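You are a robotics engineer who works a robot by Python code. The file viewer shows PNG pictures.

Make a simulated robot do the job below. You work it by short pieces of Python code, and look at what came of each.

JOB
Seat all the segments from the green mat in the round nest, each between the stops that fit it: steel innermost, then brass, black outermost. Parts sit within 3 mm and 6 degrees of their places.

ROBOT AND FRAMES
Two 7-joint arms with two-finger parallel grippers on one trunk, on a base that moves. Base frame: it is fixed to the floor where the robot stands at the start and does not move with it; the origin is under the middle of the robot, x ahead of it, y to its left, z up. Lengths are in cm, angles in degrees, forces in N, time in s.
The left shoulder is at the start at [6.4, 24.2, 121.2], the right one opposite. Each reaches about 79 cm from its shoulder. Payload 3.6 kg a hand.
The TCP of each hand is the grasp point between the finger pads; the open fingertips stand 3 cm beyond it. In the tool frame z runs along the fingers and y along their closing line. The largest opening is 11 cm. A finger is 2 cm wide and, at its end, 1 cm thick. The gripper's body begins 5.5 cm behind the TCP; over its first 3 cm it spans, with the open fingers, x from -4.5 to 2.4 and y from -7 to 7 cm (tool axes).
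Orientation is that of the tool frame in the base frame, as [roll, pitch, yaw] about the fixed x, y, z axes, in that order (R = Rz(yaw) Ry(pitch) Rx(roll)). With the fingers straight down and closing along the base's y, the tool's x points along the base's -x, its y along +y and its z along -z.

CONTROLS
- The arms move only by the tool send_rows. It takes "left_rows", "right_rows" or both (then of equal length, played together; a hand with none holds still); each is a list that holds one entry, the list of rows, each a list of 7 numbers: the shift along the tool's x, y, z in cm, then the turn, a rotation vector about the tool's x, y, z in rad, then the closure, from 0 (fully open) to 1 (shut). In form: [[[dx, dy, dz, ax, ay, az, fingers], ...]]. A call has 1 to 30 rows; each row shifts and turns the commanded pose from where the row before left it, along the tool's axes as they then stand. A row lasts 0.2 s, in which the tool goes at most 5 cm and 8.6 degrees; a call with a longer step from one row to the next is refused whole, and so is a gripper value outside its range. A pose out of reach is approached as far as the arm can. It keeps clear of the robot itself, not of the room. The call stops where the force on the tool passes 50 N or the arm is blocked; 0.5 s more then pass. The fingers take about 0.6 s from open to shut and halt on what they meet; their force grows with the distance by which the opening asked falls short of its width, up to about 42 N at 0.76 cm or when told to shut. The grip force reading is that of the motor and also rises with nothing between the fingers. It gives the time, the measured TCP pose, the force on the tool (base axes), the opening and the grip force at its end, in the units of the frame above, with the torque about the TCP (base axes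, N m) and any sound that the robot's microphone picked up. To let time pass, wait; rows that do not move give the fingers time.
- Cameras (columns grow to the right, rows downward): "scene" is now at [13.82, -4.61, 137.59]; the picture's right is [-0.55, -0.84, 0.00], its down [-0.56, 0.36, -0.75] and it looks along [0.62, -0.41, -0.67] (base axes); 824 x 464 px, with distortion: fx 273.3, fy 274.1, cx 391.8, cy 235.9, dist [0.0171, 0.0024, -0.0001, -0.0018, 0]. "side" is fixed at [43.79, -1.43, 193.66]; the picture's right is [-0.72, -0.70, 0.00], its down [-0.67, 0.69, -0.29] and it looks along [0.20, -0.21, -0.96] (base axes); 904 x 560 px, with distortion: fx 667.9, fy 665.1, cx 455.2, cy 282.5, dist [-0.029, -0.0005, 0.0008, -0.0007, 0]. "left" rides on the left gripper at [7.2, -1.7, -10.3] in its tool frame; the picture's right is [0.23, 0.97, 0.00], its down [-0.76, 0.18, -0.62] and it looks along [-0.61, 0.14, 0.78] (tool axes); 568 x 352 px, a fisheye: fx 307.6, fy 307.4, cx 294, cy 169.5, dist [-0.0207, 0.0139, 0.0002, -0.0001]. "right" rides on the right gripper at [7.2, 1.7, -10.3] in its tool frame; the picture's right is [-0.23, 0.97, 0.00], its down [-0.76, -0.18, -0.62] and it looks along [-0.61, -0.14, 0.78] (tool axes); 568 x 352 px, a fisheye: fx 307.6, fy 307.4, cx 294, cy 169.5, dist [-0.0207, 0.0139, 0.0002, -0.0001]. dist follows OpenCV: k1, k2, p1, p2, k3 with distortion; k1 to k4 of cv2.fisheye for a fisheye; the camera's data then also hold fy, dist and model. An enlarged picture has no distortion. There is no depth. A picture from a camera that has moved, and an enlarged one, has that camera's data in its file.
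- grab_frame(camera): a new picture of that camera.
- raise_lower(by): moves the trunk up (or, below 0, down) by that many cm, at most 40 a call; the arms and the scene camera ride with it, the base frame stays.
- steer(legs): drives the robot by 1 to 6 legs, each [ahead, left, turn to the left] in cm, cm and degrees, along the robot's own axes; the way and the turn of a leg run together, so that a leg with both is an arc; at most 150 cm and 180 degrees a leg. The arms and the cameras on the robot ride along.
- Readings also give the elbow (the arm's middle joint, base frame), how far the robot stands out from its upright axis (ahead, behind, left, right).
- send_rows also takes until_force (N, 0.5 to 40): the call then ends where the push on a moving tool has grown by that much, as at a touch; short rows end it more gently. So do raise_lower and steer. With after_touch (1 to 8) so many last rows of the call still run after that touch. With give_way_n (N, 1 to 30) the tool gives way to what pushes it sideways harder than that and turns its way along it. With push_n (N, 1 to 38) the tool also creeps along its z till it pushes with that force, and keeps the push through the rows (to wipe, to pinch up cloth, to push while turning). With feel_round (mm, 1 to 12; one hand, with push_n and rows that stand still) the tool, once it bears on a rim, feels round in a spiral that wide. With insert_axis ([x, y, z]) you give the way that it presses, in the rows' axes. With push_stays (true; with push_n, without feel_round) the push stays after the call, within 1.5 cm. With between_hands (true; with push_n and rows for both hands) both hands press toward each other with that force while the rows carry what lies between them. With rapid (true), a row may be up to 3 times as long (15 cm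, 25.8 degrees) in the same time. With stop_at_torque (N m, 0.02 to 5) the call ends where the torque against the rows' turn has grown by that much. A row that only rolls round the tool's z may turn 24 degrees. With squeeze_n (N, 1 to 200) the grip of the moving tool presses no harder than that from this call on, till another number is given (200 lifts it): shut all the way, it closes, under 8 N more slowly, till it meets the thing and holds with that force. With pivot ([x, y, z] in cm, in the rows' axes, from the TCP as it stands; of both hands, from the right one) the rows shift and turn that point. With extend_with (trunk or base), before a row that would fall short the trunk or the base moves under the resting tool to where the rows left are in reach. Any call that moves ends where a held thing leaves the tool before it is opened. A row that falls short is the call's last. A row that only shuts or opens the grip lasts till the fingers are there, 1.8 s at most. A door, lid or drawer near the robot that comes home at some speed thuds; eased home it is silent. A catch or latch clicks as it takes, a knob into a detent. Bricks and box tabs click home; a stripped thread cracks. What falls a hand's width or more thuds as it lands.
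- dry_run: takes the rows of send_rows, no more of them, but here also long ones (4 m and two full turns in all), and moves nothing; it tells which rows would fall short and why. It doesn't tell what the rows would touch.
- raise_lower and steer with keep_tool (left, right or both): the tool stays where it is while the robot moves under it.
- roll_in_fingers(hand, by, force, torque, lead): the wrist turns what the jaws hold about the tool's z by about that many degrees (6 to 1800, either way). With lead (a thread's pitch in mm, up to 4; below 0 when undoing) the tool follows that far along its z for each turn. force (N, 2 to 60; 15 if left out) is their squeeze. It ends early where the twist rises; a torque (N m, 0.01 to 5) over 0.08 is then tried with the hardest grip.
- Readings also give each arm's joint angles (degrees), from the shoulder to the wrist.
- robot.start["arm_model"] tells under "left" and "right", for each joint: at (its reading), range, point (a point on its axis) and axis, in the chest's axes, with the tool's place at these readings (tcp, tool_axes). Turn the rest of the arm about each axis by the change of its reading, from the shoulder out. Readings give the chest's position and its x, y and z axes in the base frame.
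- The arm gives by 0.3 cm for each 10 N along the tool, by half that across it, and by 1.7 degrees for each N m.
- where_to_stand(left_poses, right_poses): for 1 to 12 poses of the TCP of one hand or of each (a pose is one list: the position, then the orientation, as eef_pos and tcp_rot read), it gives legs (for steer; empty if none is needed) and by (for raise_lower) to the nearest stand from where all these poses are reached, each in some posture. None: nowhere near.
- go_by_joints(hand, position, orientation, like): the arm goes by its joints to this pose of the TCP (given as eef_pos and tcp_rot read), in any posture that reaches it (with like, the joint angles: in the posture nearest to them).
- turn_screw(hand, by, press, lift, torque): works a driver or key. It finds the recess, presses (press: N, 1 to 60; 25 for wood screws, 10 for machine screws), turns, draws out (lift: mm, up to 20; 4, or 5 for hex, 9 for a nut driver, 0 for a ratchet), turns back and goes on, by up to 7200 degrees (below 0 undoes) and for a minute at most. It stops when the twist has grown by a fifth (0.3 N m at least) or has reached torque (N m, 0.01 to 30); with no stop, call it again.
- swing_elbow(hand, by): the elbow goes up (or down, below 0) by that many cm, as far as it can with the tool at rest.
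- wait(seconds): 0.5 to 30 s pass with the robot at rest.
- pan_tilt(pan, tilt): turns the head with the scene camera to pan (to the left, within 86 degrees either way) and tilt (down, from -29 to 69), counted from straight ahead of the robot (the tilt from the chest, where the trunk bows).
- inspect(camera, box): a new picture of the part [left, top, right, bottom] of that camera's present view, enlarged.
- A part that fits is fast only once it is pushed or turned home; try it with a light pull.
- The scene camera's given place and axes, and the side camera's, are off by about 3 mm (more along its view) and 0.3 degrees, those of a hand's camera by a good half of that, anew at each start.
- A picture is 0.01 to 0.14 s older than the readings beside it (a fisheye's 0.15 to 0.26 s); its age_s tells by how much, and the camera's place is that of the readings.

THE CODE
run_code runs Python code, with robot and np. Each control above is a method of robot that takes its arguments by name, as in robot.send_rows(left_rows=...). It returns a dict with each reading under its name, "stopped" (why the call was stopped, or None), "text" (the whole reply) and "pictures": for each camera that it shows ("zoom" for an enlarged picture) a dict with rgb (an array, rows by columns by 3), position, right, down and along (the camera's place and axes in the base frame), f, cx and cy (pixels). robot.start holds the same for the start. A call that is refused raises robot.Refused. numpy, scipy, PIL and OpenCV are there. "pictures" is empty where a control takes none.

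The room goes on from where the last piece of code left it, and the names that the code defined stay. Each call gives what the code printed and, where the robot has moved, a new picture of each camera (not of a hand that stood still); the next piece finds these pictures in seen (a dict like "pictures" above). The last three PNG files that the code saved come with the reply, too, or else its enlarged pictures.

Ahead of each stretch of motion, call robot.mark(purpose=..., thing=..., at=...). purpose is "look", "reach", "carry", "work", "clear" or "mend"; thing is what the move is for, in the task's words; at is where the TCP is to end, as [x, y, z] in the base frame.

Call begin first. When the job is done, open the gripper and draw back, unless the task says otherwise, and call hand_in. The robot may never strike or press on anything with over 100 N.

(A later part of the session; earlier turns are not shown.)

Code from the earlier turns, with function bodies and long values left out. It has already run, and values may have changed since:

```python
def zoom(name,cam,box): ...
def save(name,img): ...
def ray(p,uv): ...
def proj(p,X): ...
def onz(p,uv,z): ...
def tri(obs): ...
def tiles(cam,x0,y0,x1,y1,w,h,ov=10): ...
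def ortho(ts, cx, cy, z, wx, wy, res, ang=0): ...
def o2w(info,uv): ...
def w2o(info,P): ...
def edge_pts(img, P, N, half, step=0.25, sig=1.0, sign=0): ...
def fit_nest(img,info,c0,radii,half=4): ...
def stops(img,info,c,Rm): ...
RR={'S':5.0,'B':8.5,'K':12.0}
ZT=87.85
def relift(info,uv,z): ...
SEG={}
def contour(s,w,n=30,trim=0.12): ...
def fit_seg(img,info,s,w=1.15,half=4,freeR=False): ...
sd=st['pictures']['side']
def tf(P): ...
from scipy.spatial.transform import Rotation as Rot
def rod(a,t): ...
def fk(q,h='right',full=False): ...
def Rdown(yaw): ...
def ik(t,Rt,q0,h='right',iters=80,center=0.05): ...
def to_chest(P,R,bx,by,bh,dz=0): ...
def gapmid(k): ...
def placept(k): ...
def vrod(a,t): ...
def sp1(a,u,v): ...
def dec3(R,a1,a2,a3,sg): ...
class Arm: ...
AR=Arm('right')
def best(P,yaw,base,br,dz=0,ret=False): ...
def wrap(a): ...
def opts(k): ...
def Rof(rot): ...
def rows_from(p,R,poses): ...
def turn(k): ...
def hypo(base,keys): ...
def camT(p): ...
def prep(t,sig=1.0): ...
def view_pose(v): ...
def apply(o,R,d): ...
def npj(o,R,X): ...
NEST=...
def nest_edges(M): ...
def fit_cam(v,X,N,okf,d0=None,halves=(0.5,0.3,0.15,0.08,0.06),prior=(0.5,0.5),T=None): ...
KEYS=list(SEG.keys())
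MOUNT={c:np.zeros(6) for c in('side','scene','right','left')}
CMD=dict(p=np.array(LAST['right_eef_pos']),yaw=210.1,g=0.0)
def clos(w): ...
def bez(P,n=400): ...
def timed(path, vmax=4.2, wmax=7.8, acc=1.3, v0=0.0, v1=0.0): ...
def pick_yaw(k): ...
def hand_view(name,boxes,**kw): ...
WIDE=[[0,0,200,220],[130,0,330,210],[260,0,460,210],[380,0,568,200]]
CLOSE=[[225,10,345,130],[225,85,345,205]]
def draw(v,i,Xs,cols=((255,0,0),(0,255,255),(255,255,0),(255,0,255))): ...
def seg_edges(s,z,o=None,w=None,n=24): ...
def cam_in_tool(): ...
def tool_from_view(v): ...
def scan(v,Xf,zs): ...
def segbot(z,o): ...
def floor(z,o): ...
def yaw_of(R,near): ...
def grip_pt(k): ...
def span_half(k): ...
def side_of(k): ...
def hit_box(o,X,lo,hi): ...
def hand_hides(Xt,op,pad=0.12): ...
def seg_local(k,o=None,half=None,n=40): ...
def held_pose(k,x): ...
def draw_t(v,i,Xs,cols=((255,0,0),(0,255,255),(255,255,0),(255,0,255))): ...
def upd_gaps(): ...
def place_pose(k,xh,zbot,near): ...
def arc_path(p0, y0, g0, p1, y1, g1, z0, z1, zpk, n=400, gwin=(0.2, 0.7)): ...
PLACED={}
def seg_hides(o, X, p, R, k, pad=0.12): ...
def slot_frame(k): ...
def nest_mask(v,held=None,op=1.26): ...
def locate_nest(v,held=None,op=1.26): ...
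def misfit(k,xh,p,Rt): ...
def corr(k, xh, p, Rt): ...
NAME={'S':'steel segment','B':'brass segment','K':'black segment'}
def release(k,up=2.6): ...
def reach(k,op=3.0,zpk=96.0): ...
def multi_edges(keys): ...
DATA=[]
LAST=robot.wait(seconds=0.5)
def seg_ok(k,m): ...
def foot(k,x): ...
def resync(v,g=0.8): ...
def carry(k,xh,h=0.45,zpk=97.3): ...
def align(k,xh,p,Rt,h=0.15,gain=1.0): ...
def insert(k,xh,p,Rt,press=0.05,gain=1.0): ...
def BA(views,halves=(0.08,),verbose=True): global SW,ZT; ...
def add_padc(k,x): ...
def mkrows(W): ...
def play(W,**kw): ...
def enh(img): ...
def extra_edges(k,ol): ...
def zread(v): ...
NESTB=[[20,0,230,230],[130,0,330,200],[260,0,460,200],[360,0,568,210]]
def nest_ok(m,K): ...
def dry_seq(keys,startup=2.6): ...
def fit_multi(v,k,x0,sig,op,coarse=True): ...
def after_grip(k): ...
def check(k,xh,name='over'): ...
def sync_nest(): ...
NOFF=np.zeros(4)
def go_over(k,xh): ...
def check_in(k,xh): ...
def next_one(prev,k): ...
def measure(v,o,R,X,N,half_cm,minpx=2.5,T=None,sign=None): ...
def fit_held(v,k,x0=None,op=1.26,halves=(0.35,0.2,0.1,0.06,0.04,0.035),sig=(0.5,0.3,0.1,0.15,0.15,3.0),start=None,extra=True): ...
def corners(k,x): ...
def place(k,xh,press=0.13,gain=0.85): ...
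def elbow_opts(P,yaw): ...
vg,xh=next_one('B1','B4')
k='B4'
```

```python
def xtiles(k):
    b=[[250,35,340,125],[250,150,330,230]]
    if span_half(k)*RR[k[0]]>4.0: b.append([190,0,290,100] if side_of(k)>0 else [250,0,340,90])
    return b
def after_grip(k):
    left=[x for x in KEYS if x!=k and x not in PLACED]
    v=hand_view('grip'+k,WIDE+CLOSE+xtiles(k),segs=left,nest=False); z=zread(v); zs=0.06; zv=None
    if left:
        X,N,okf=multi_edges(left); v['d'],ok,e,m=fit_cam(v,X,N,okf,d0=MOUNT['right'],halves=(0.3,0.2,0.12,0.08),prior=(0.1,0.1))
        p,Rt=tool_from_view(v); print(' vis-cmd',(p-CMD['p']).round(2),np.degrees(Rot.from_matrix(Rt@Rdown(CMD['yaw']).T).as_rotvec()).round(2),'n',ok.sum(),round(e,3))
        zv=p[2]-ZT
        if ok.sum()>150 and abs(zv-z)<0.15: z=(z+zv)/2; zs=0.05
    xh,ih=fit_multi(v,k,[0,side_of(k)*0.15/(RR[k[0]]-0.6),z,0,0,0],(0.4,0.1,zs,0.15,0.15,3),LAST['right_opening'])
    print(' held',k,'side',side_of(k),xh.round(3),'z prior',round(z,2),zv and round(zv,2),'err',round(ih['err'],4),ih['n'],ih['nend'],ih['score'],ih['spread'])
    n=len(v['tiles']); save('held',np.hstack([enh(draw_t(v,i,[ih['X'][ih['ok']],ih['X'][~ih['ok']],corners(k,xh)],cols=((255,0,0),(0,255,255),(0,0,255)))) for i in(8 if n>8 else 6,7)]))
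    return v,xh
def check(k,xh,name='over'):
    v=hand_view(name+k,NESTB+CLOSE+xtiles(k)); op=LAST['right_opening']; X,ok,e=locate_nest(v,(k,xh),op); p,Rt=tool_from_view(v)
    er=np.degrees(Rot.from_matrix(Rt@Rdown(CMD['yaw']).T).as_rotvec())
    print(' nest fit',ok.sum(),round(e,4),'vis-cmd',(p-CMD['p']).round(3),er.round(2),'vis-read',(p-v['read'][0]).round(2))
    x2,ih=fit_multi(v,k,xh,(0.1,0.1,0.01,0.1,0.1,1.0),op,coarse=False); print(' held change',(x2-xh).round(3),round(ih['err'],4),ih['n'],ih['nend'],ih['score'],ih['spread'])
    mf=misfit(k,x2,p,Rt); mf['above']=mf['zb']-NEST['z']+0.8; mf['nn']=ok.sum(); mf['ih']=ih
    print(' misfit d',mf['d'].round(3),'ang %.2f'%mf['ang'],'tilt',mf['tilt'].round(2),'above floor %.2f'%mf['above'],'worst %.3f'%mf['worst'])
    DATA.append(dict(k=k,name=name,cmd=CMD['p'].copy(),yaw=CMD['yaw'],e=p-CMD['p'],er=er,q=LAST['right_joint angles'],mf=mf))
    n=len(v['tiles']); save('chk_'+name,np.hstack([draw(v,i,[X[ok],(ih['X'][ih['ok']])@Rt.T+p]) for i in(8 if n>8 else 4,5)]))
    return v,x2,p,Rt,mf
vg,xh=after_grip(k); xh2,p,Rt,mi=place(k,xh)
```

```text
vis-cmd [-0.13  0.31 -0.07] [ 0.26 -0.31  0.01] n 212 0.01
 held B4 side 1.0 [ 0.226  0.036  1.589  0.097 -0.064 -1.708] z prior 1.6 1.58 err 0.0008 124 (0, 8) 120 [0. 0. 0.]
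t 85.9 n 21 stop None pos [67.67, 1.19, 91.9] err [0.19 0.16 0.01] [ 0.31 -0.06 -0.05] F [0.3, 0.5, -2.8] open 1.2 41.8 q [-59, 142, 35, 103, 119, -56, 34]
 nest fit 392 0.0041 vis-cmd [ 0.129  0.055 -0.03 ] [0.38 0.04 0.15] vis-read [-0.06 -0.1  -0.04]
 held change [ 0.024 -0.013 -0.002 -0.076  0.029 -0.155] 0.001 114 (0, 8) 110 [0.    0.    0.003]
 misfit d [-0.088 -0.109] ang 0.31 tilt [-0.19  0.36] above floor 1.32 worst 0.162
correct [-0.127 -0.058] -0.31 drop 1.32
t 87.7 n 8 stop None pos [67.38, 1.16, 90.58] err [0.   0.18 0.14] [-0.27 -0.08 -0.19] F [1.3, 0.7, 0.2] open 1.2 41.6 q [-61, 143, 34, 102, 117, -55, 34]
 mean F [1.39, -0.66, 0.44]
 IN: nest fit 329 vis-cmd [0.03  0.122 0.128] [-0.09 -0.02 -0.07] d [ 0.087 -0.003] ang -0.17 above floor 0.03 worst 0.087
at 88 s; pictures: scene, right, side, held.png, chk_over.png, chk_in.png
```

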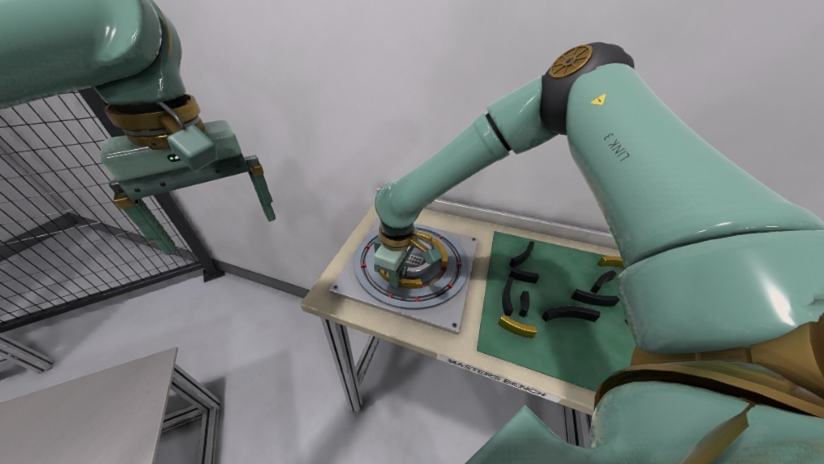

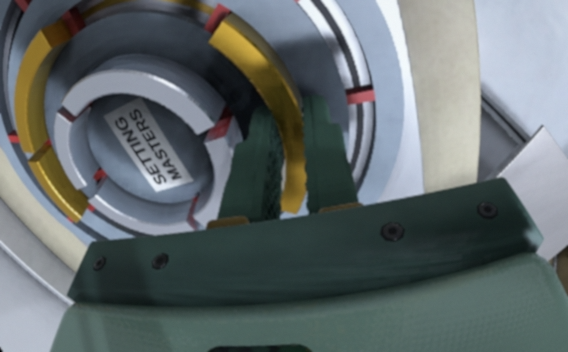

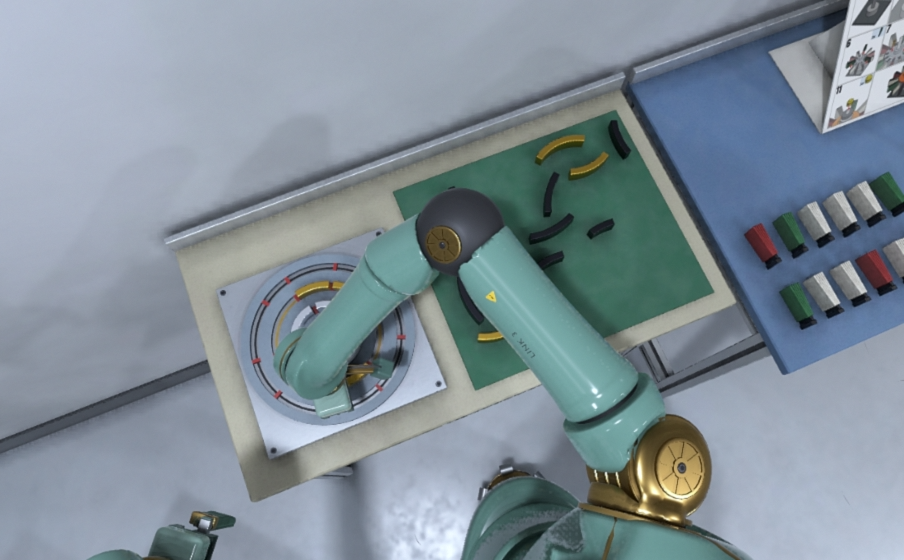

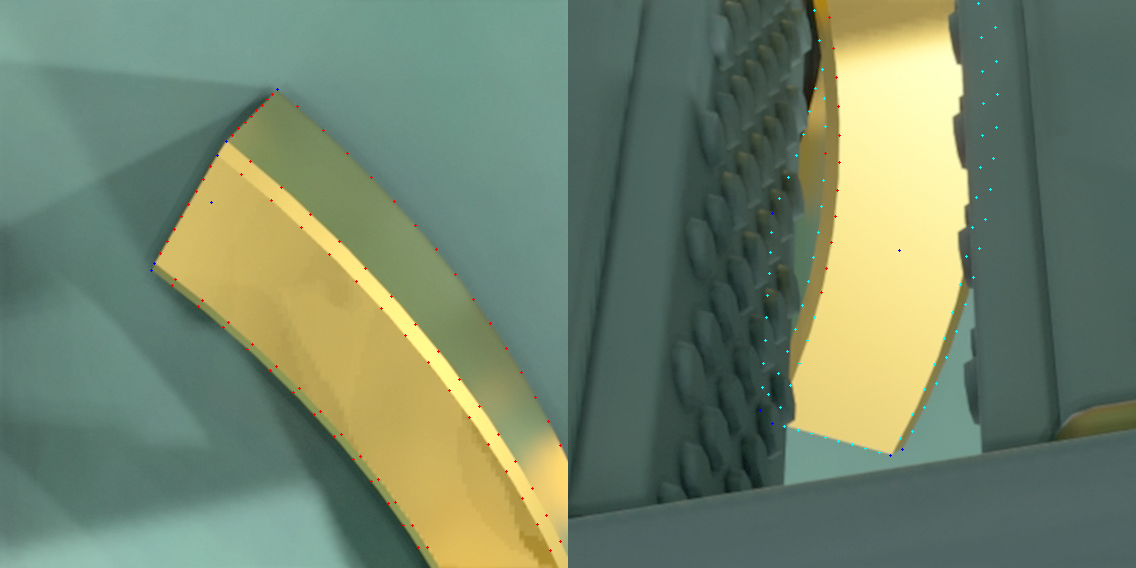

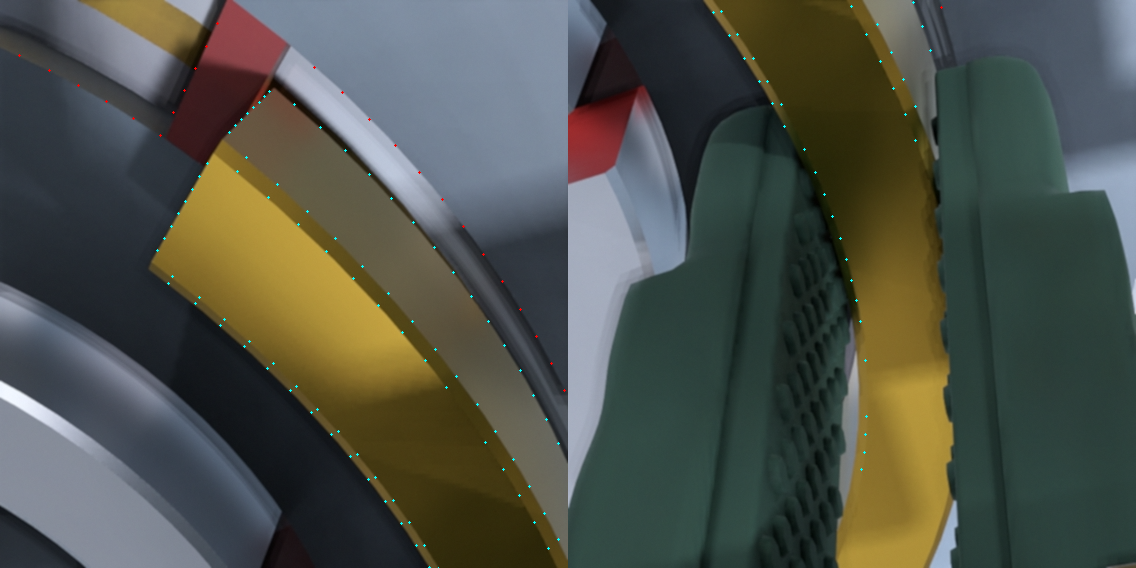

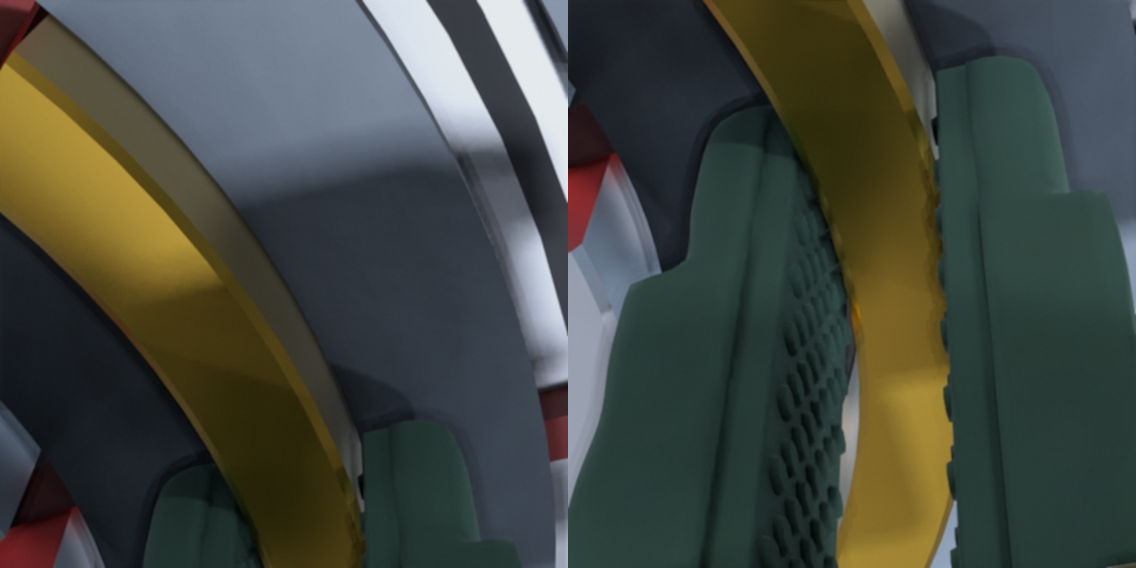

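```python
def carry(k,xh,h=0.5,zpk=97.3):
    tgt,y=place_pose(k,xh,NEST['z']+h,CMD['yaw']+turn(k)); tgt=tgt-NOFF[:3]; y=y-NOFF[3]
    W=timed(arc_path(CMD['p'],CMD['yaw'],1,tgt+[0,0,0.9],y,1,92.3,94.0,zpk),acc=1.0,v1=0.5)
    W=np.r_[W,[[*tgt[:2],tgt[2]+d,y,1] for d in(0.45,0.15,0,0,0)]]
    robot.mark(purpose='carry',thing=NAME[k[0]],at=[*tgt[:2],tgt[2]-h-0.8])
    return play(W)
for ks in (['B2'],['B3'],['B6'],['B2','B3','B6'],['B2','B6','B3'],['B3','B2','B6'],['B3','B6','B2']): print(ks,dry_seq(ks)[:150])
```

```text
['B2'] every row is in reach
['B3'] every row is in reach
['B6'] right hand would fall short: row 7, 8, 9 (row 7: joint 1, 2 at its end (1 is at the shoulder); short by 0.4 cm and 0.0 degrees; another posture of the
['B2', 'B3', 'B6'] every row is in reach
['B2', 'B6', 'B3'] every row is in reach
['B3', 'B2', 'B6'] every row is in reach
['B3', 'B6', 'B2'] every row is in reach
at 88 s; pictures: scene, side
```

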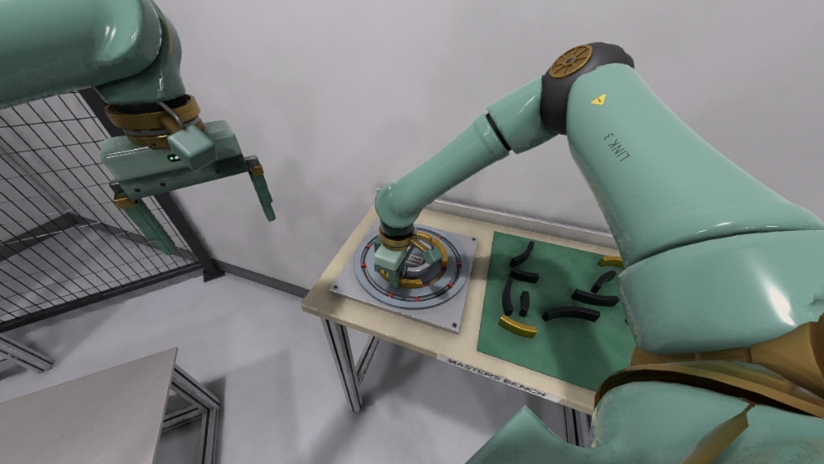

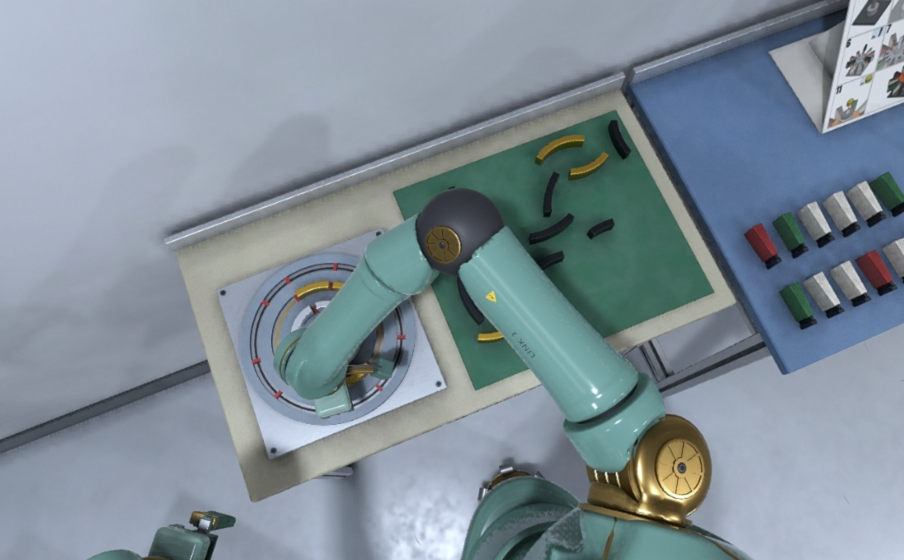

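```python
for nm,uv,tcp in(('B1',(474,94),(75.5,-39.2,89.8)),('S1',(510,101),(71.0,-41.9,89.75)),('S2',(642,102),(58.05,-54.66,89.9))):
    print(nm,[round(float(tf(onz(sd,uv,z))[0,0]-tf(np.array(tcp))[0,0]),1) for z in(106,109,112,115)])
print('u of B2',tf(SEG['B2']['m']),'K9',tf(SEG['K9']['m']))
vg,xh=next_one('B4','B3'); k='B3'
```

```text
B1 [6.3, 4.6, 2.9, 1.2]
S1 [6.2, 4.6, 3.0, 1.4]
S2 [5.4, 4.0, 2.7, 1.3]
u of B2 [[ 87.68990777 -21.84991296]] K9 [[ 84.56313708 -32.31630894]]
t 90.0 n 4 stop None pos [67.2, 1.09, 92.98] err [-0.18  0.11 -0.06] [-0.36 -0.03 -0.09] F [0.1, 1.0, 0.8] open 2.31 0.0 q [-57, 142, 34, 104, 120, -58, 35]
t 94.8 n 21 stop None pos [63.95, -55.82, 89.73] err [-0.23  0.1   0.14] [-0.09 -0.29  0.03] F [1.6, -0.9, 2.2] open 1.24 41.9 q [-17, 51, 62, 69, 90, -127, -52]
 vis-cmd [-0.37  0.06  0.1 ] [-0.53 -0.44 -0.14] n 127 0.01
 held B3 side 1.0 [-0.039 -0.029  1.623 -0.209 -0.072  1.123] z prior 1.83 1.75 err 0.0061 101 (6, 4) 50 [0. 0. 0.]
at 95 s; pictures: scene, right, side, held.png
```

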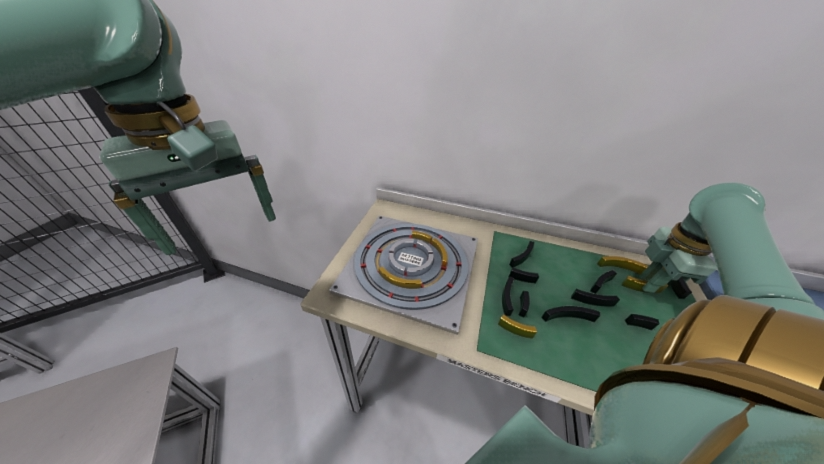

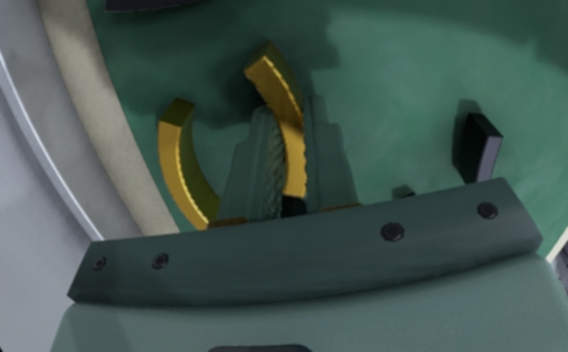

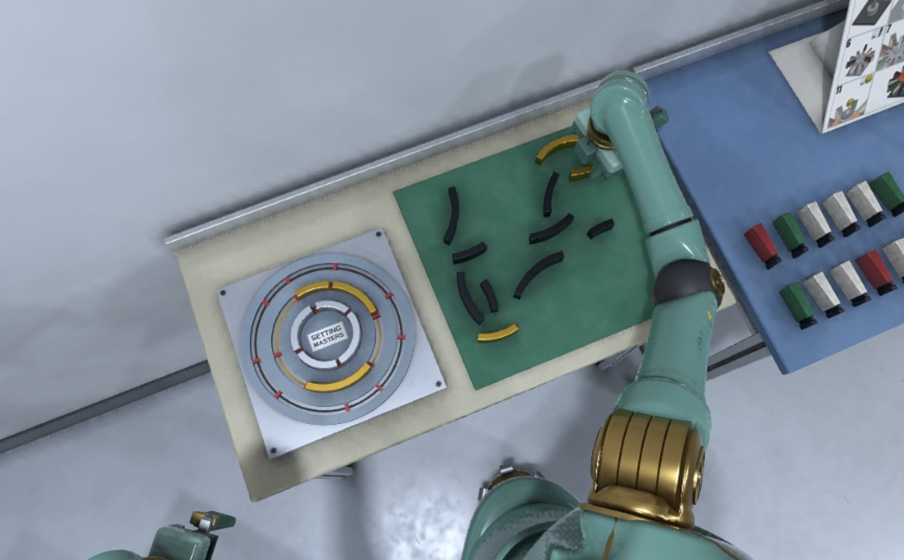

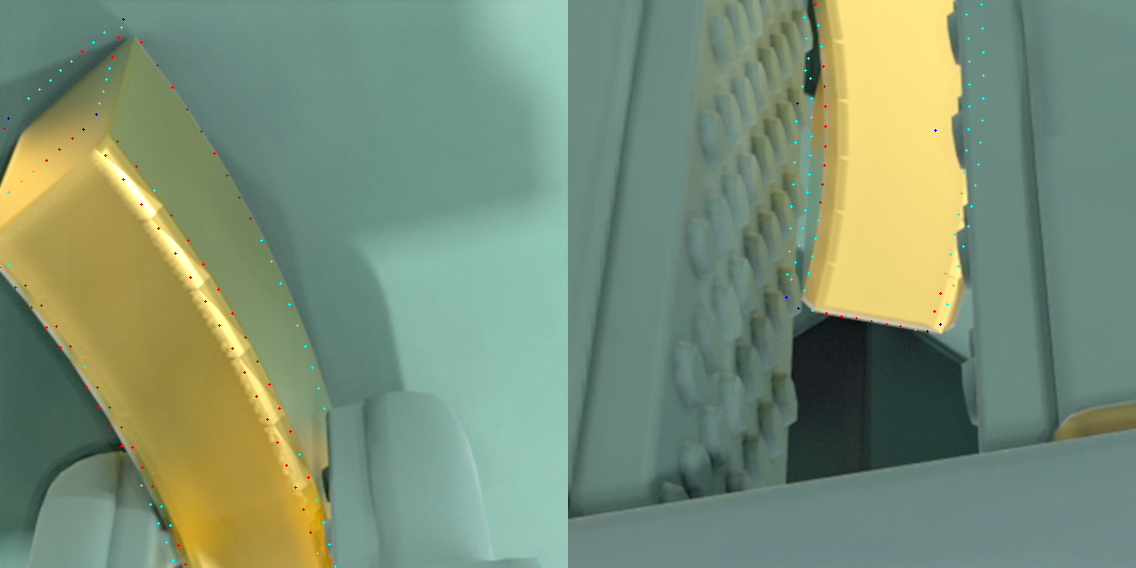

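```python
def fit_multi(v,k,x0,sig,op,coarse=True):
    sc=lambda x,ih: np.exp(-0.5*(ih['res']/0.007)**2).sum()-0.5*(((x-x0)/np.array(sig))**2).sum()
    x0=np.array(x0,float); C=[]; sg=side_of(k)
    if coarse:
        for dx in(-0.36,-0.24,-0.12,0,0.12,0.24,0.36):
            s=x0.copy(); s[0]=dx; s[5]=-sg*np.degrees((dx+0.03)/RR[k[0]])
            x1,i1=fit_held(v,k,x0=x0,sig=sig,op=op,start=s,halves=(0.14,0.1,0.06,0.04,0.035)); C.append((sc(x1,i1),x1,i1))
    else:
        x1,i1=fit_held(v,k,x0=x0,sig=sig,op=op,halves=(0.12,0.06,0.04,0.035)); C.append((sc(x1,i1),x1,i1))
    x=max(C,key=lambda c:c[0])[1]
    for dx,dy,dyaw in[(0,0,1),(0,0,-1),(0,0.04,0),(0,-0.04,0),(0,0.035,-0.9),(0,-0.035,0.9),(0.06,0,-sg*0.7),(-0.06,0,sg*0.7)]:
        s=x.copy(); s[0]+=dx; s[1]+=dy; s[5]+=dyaw*(5/RR[k[0]])**0.5
        x1,i1=fit_held(v,k,x0=x0,sig=sig,op=op,start=s,halves=(0.04,0.035,0.03)); C.append((sc(x1,i1),x1,i1))
    C.sort(key=lambda c:-c[0]); good=[c for c in C if c[0]>0.93*C[0][0]]
    spread=np.ptp([c[1] for c in good],axis=0)
    C[0][2]['spread']=spread[[0,1,5]].round(3); C[0][2]['score']=round(C[0][0]); return C[0][1],C[0][2]
vg,xh=after_grip(k); print(LAST['right_elbow'])
```

```text
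vis-cmd [-0.37  0.06  0.11] [-0.56 -0.47 -0.16] n 126 0.009
 held B3 side 1.0 [-0.204  0.012  1.734 -0.552  0.139  0.787] z prior 1.83 1.76 err 0.0034 138 (6, 2) 96 [0.172 0.012 0.886]
[38.66, -42.31, 104.71]
at 95 s; pictures: held.png
```

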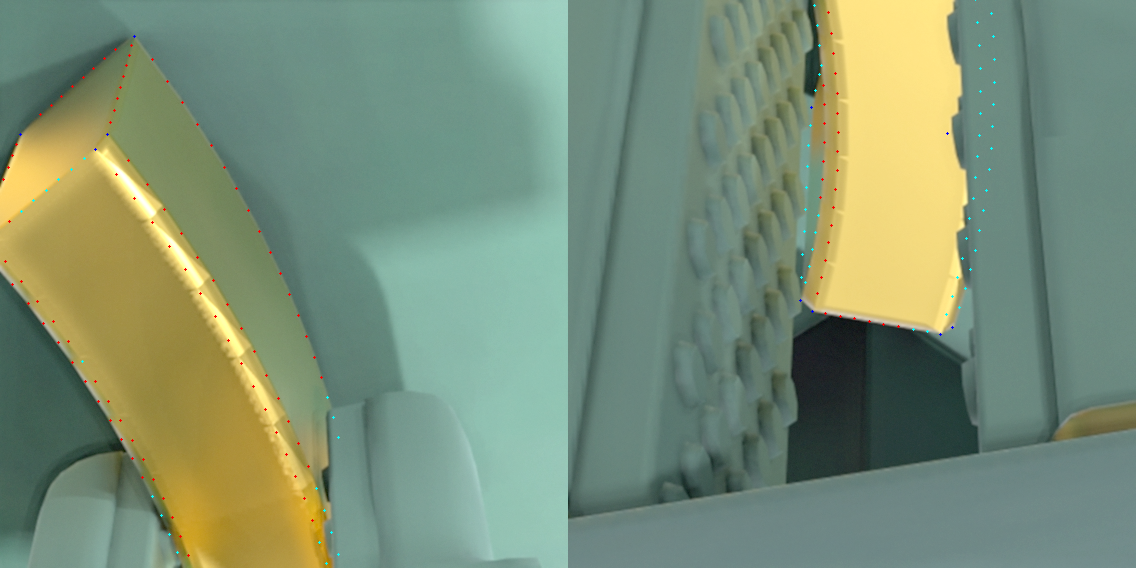

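```python
def check(k,xh,name='over'):
    v=hand_view(name+k,NESTB+CLOSE+xtiles(k)); op=LAST['right_opening']; X,ok,e=locate_nest(v,(k,xh),op); p,Rt=tool_from_view(v)
    er=np.degrees(Rot.from_matrix(Rt@Rdown(CMD['yaw']).T).as_rotvec())
    print(' nest fit',ok.sum(),round(e,4),'vis-cmd',(p-CMD['p']).round(3),er.round(2),'vis-read',(p-v['read'][0]).round(2))
    x2,ih=fit_multi(v,k,xh,(0.05,0.07,0.015,0.3,0.2,1.0),op,coarse=False); print(' held change',(x2-xh).round(3),round(ih['err'],4),ih['n'],ih['nend'],ih['score'],ih['spread'])
    mf=misfit(k,x2,p,Rt); mf['above']=mf['zb']-NEST['z']+0.8; mf['nn']=ok.sum(); mf['ih']=ih
    print(' misfit d',mf['d'].round(3),'ang %.2f'%mf['ang'],'tilt',mf['tilt'].round(2),'above floor %.2f'%mf['above'],'worst %.3f'%mf['worst'])
    DATA.append(dict(k=k,name=name,cmd=CMD['p'].copy(),yaw=CMD['yaw'],e=p-CMD['p'],er=er,q=LAST['right_joint angles'],mf=mf))
    n=len(v['tiles']); save('chk_'+name,np.hstack([draw(v,i,[X[ok],(ih['X'][ih['ok']])@Rt.T+p]) for i in(8 if n>8 else 4,5)]))
    return v,x2,p,Rt,mf
def go_over(k,xh):
    CMD['p'][2]+=0.5*(xh[2]+ZT-CMD['p'][2]); carry(k,xh); return check(k,xh)
vo,xh2,p,Rt,mf=go_over(k,xh); print(LAST['right_elbow'])
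```

```text
t 99.7 n 22 stop None pos [68.34, -8.56, 91.87] err [-0.2   0.08 -0.11] [-0.14  0.01 -0.47] F [0.1, 0.6, -2.2] open 1.24 41.7 q [35, 54, -28, 109, 109, -131, -21]
 nest fit 409 0.0056 vis-cmd [-0.191  0.021  0.024] [-0.18  0.01 -0.34] vis-read [ 0.01 -0.06  0.14]
 held change [-0.011  0.009  0.     0.124 -0.009  0.311] 0.0021 132 (6, 5) 112 [0.001 0.001 0.01 ]
 misfit d [ 0.17  -0.134] ang -0.65 tilt [-0.55 -0.26] above floor 1.32 worst 0.200
[52.69, -32.3, 105.39]
at 100 s; pictures: scene, right, side, chk_over.png
```

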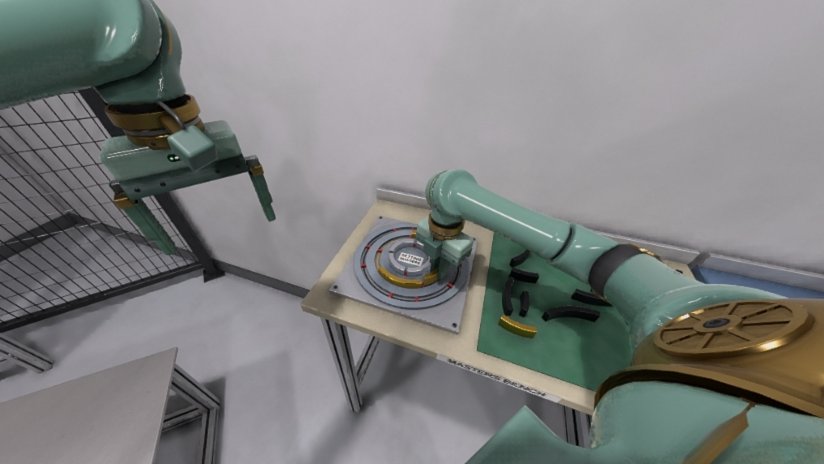

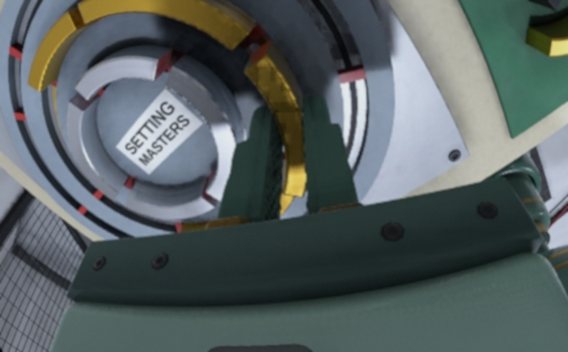

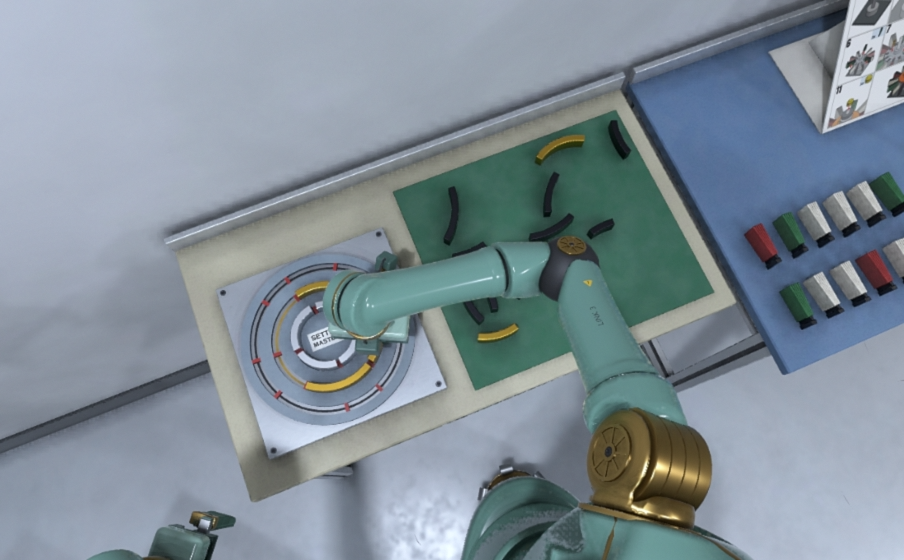

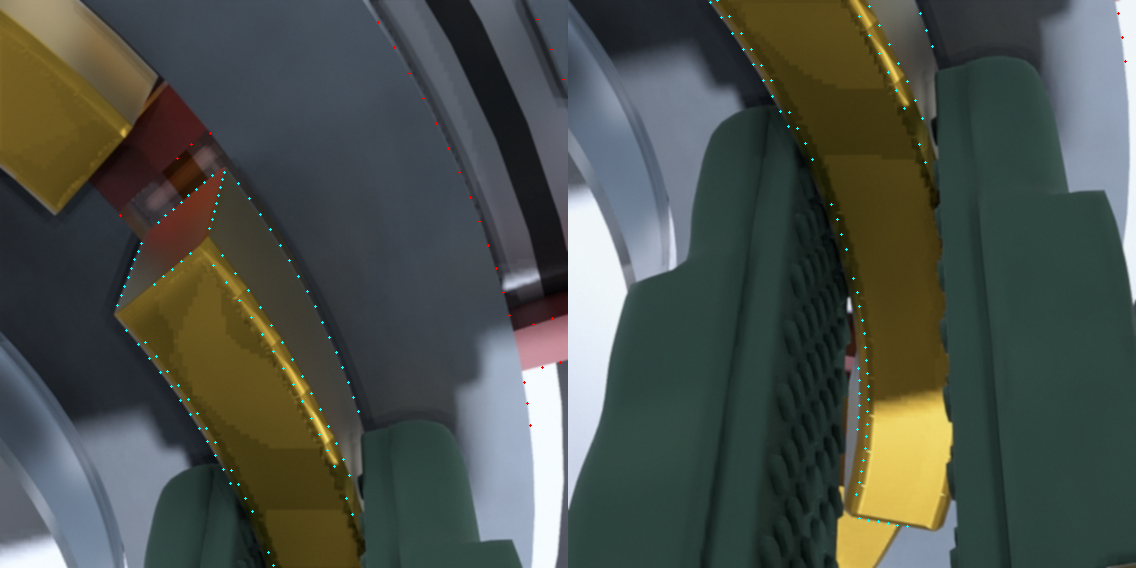

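```python
r=insert(k,xh2,p,Rt,press=0.13,gain=0.87); mi=check_in(k,xh2); print(LAST['right_elbow'])
for ks in (['B2','B6'],['B6','B2']): print(ks,dry_seq(ks)[:150])
```

```text
correct [0.217 0.009] 0.65 drop 1.32
t 101.3 n 8 stop stopped in row 6 (right hand): the force on the tool changed by as much as was asked; the commanded pose now lies on the row's line, as far along as the tool got pos [68.66, -8.56, 91.44] err [-0.07  0.07  0.91] [-0.23 -0.2  -0.14] F [-0.7, 0.1, -2.3] open 1.24 41.7 q [35, 54, -28, 108, 108, -130, -23]
 mean F None
 IN: nest fit 385 vis-cmd [-0.026  0.024  0.926] [-0.2  -0.09 -0.03] d [-0.11   0.093] ang 0.23 above floor 0.77 worst 0.136
[52.76, -32.3, 105.21]
['B2', 'B6'] every row is in reach
['B6', 'B2'] every row is in reach
at 101 s; pictures: scene, right, side, chk_in.png
```

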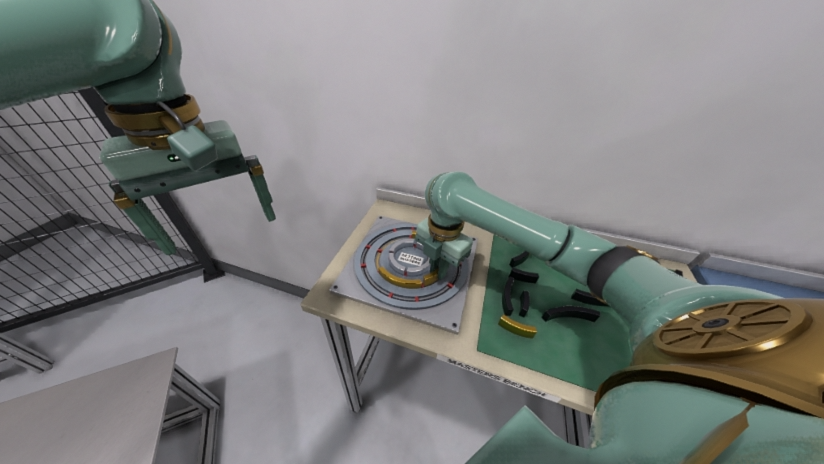

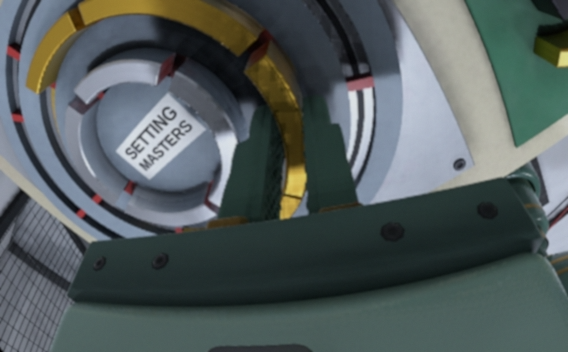

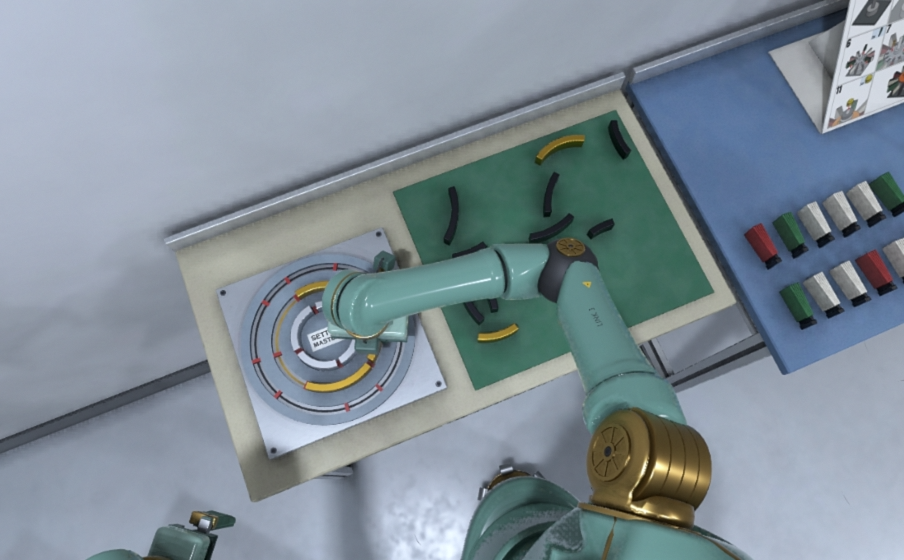

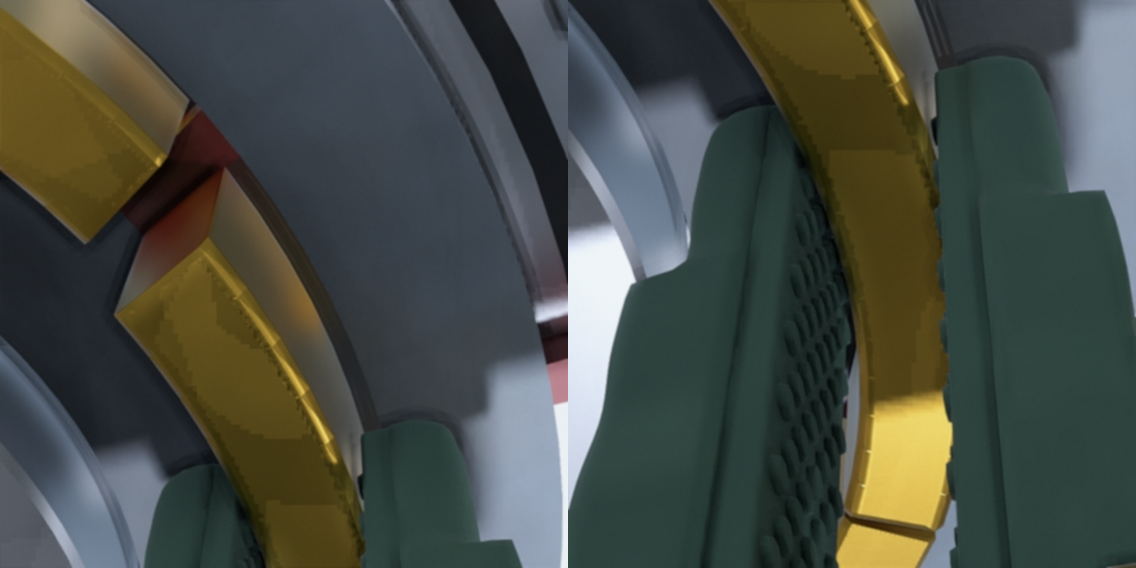

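```python
vo,xh3,p,Rt,mf=check(k,xh2,'rim')
CMD['p'][2]=p[2]-0.024
dxy,dy,drop,mf=corr(k,xh3,p,Rt); print(dxy,dy,drop)
q=CMD['p'][:2]+0.85*dxy; y=CMD['yaw']+0.85*dy; z=CMD['p'][2]
robot.mark(purpose='mend',thing=NAME[k[0]],at=[*q,z-drop])
play([[*(CMD['p'][:2]+0.3*dxy),z+0.18,y,1],[*q,z+0.18,y,1],[*q,z+0.18,y,1],[*q,z+0.18,y,1]])
vo,xh3,p,Rt,mf=check(k,xh3,'al')
```

```text
nest fit 389 0.0053 vis-cmd [-0.026  0.023  0.926] [-0.2  -0.09 -0.03] vis-read [ 0.04 -0.05  0.01]
 held change [-0.003  0.001 -0.001  0.16   0.038 -0.014] 0.0021 135 (6, 5) 114 [0.    0.001 0.013]
 misfit d [-0.116  0.091] ang 0.24 tilt [-0.32 -0.38] above floor 0.77 worst 0.137
[-0.14818422 -0.00525286] -0.2425437192961469 0.7722317859995371
t 102.2 n 4 stop None pos [68.54, -8.61, 91.63] err [-0.06  0.02  0.02] [-0.23 -0.2   0.06] F [0.5, 0.8, -2.8] open 1.24 42.1 q [35, 54, -28, 108, 108, -130, -22]
 nest fit 384 0.0049 vis-cmd [-0.066  0.031 -0.045] [-0.15 -0.01  0.21] vis-read [-0.01  0.01 -0.06]
 held change [ 0.002  0.    -0.002  0.036  0.07   0.021] 0.0019 136 (6, 5) 114 [0.002 0.001 0.014]
 misfit d [ 0.01  -0.019] ang 0.26 tilt [-0.31 -0.37] above floor 0.89 worst 0.034
at 102 s; pictures: scene, side, chk_rim.png, chk_al.png
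```

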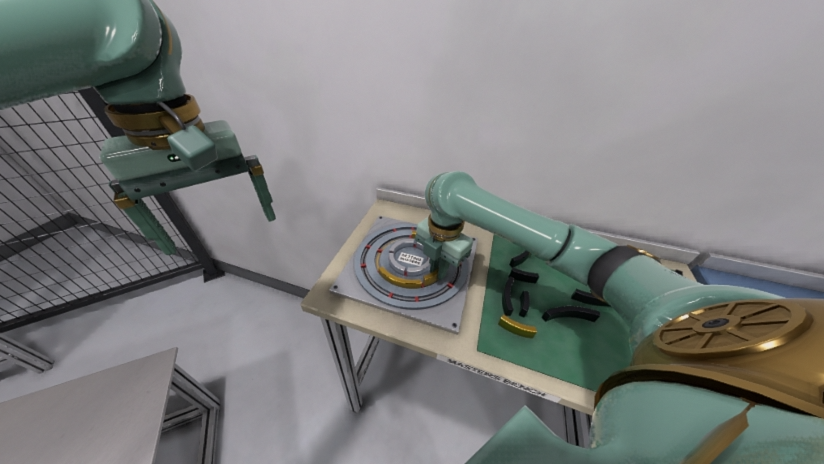

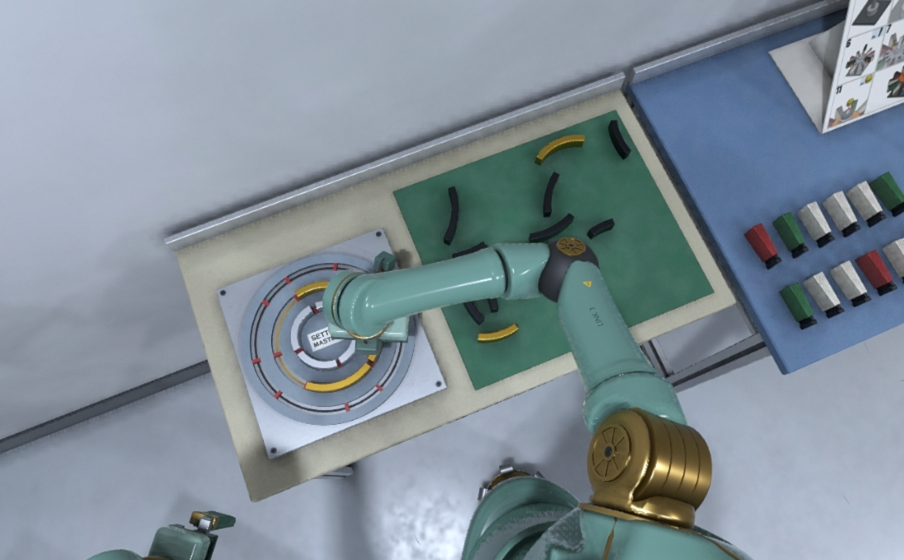

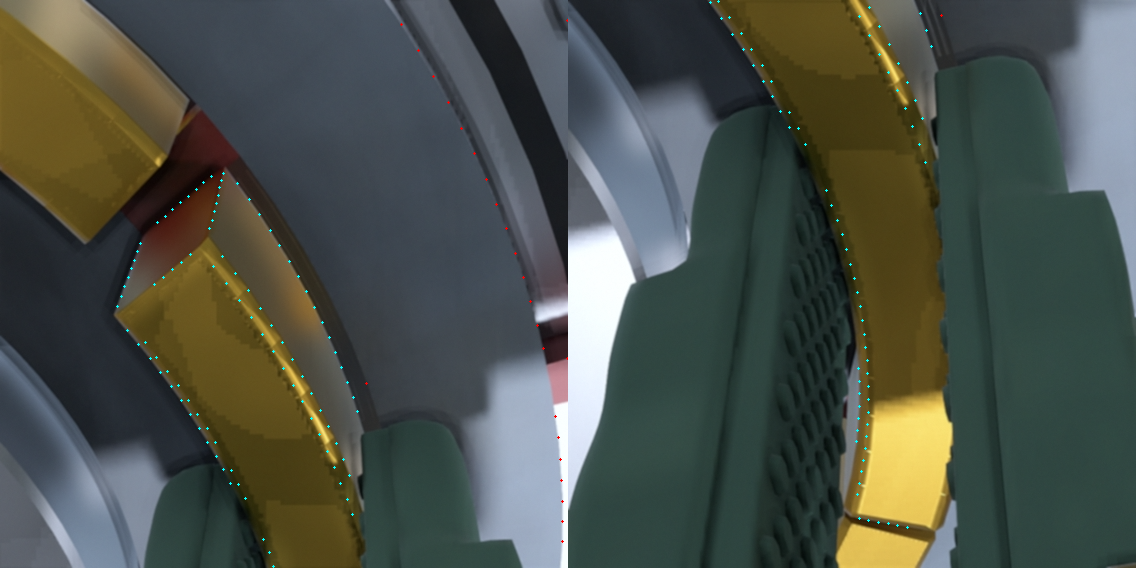

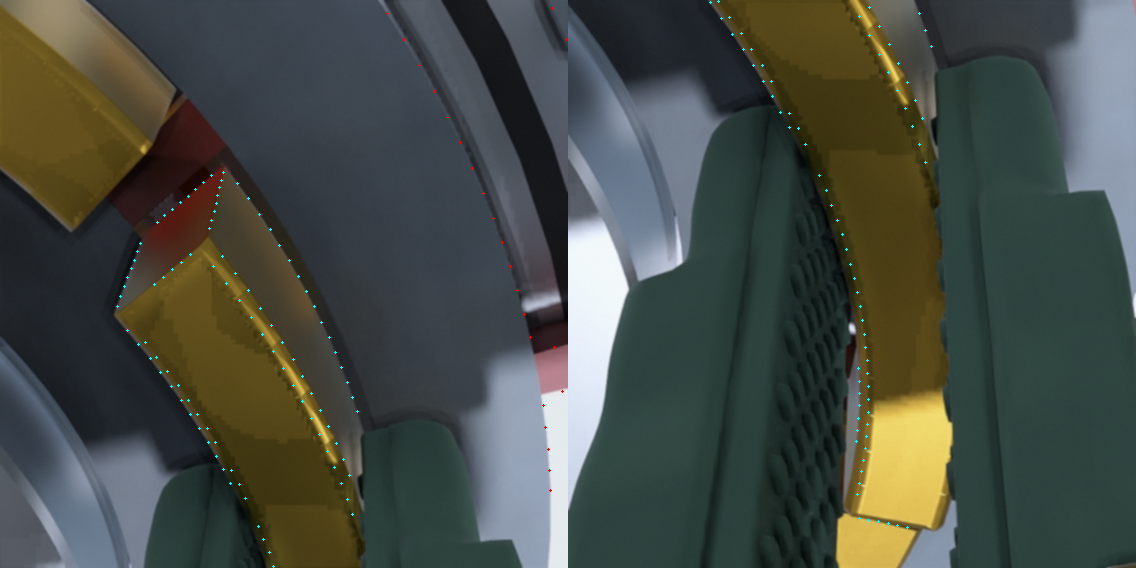

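```python
r=insert(k,xh3,p,Rt,press=0.15,gain=0.4); mi=check_in(k,xh3)
```

```text
correct [ 0.019 -0.009] -0.26 drop 0.89
t 103.8 n 7 stop None pos [68.42, -8.56, 90.67] err [-0.19  0.08  0.1 ] [ 0.14 -0.01 -0.33] F [0.7, 1.3, 3.1] open 1.24 42.2 q [33, 54, -27, 108, 106, -129, -24]
 mean F [0.25, 0.61, 1.75]
 IN: nest fit 346 vis-cmd [-0.173  0.031  0.118] [ 0.08  0.   -0.21] d [ 0.076 -0.095] ang -0.27 above floor 0.01 worst 0.122
at 104 s; pictures: scene, right, side, chk_in.png
```

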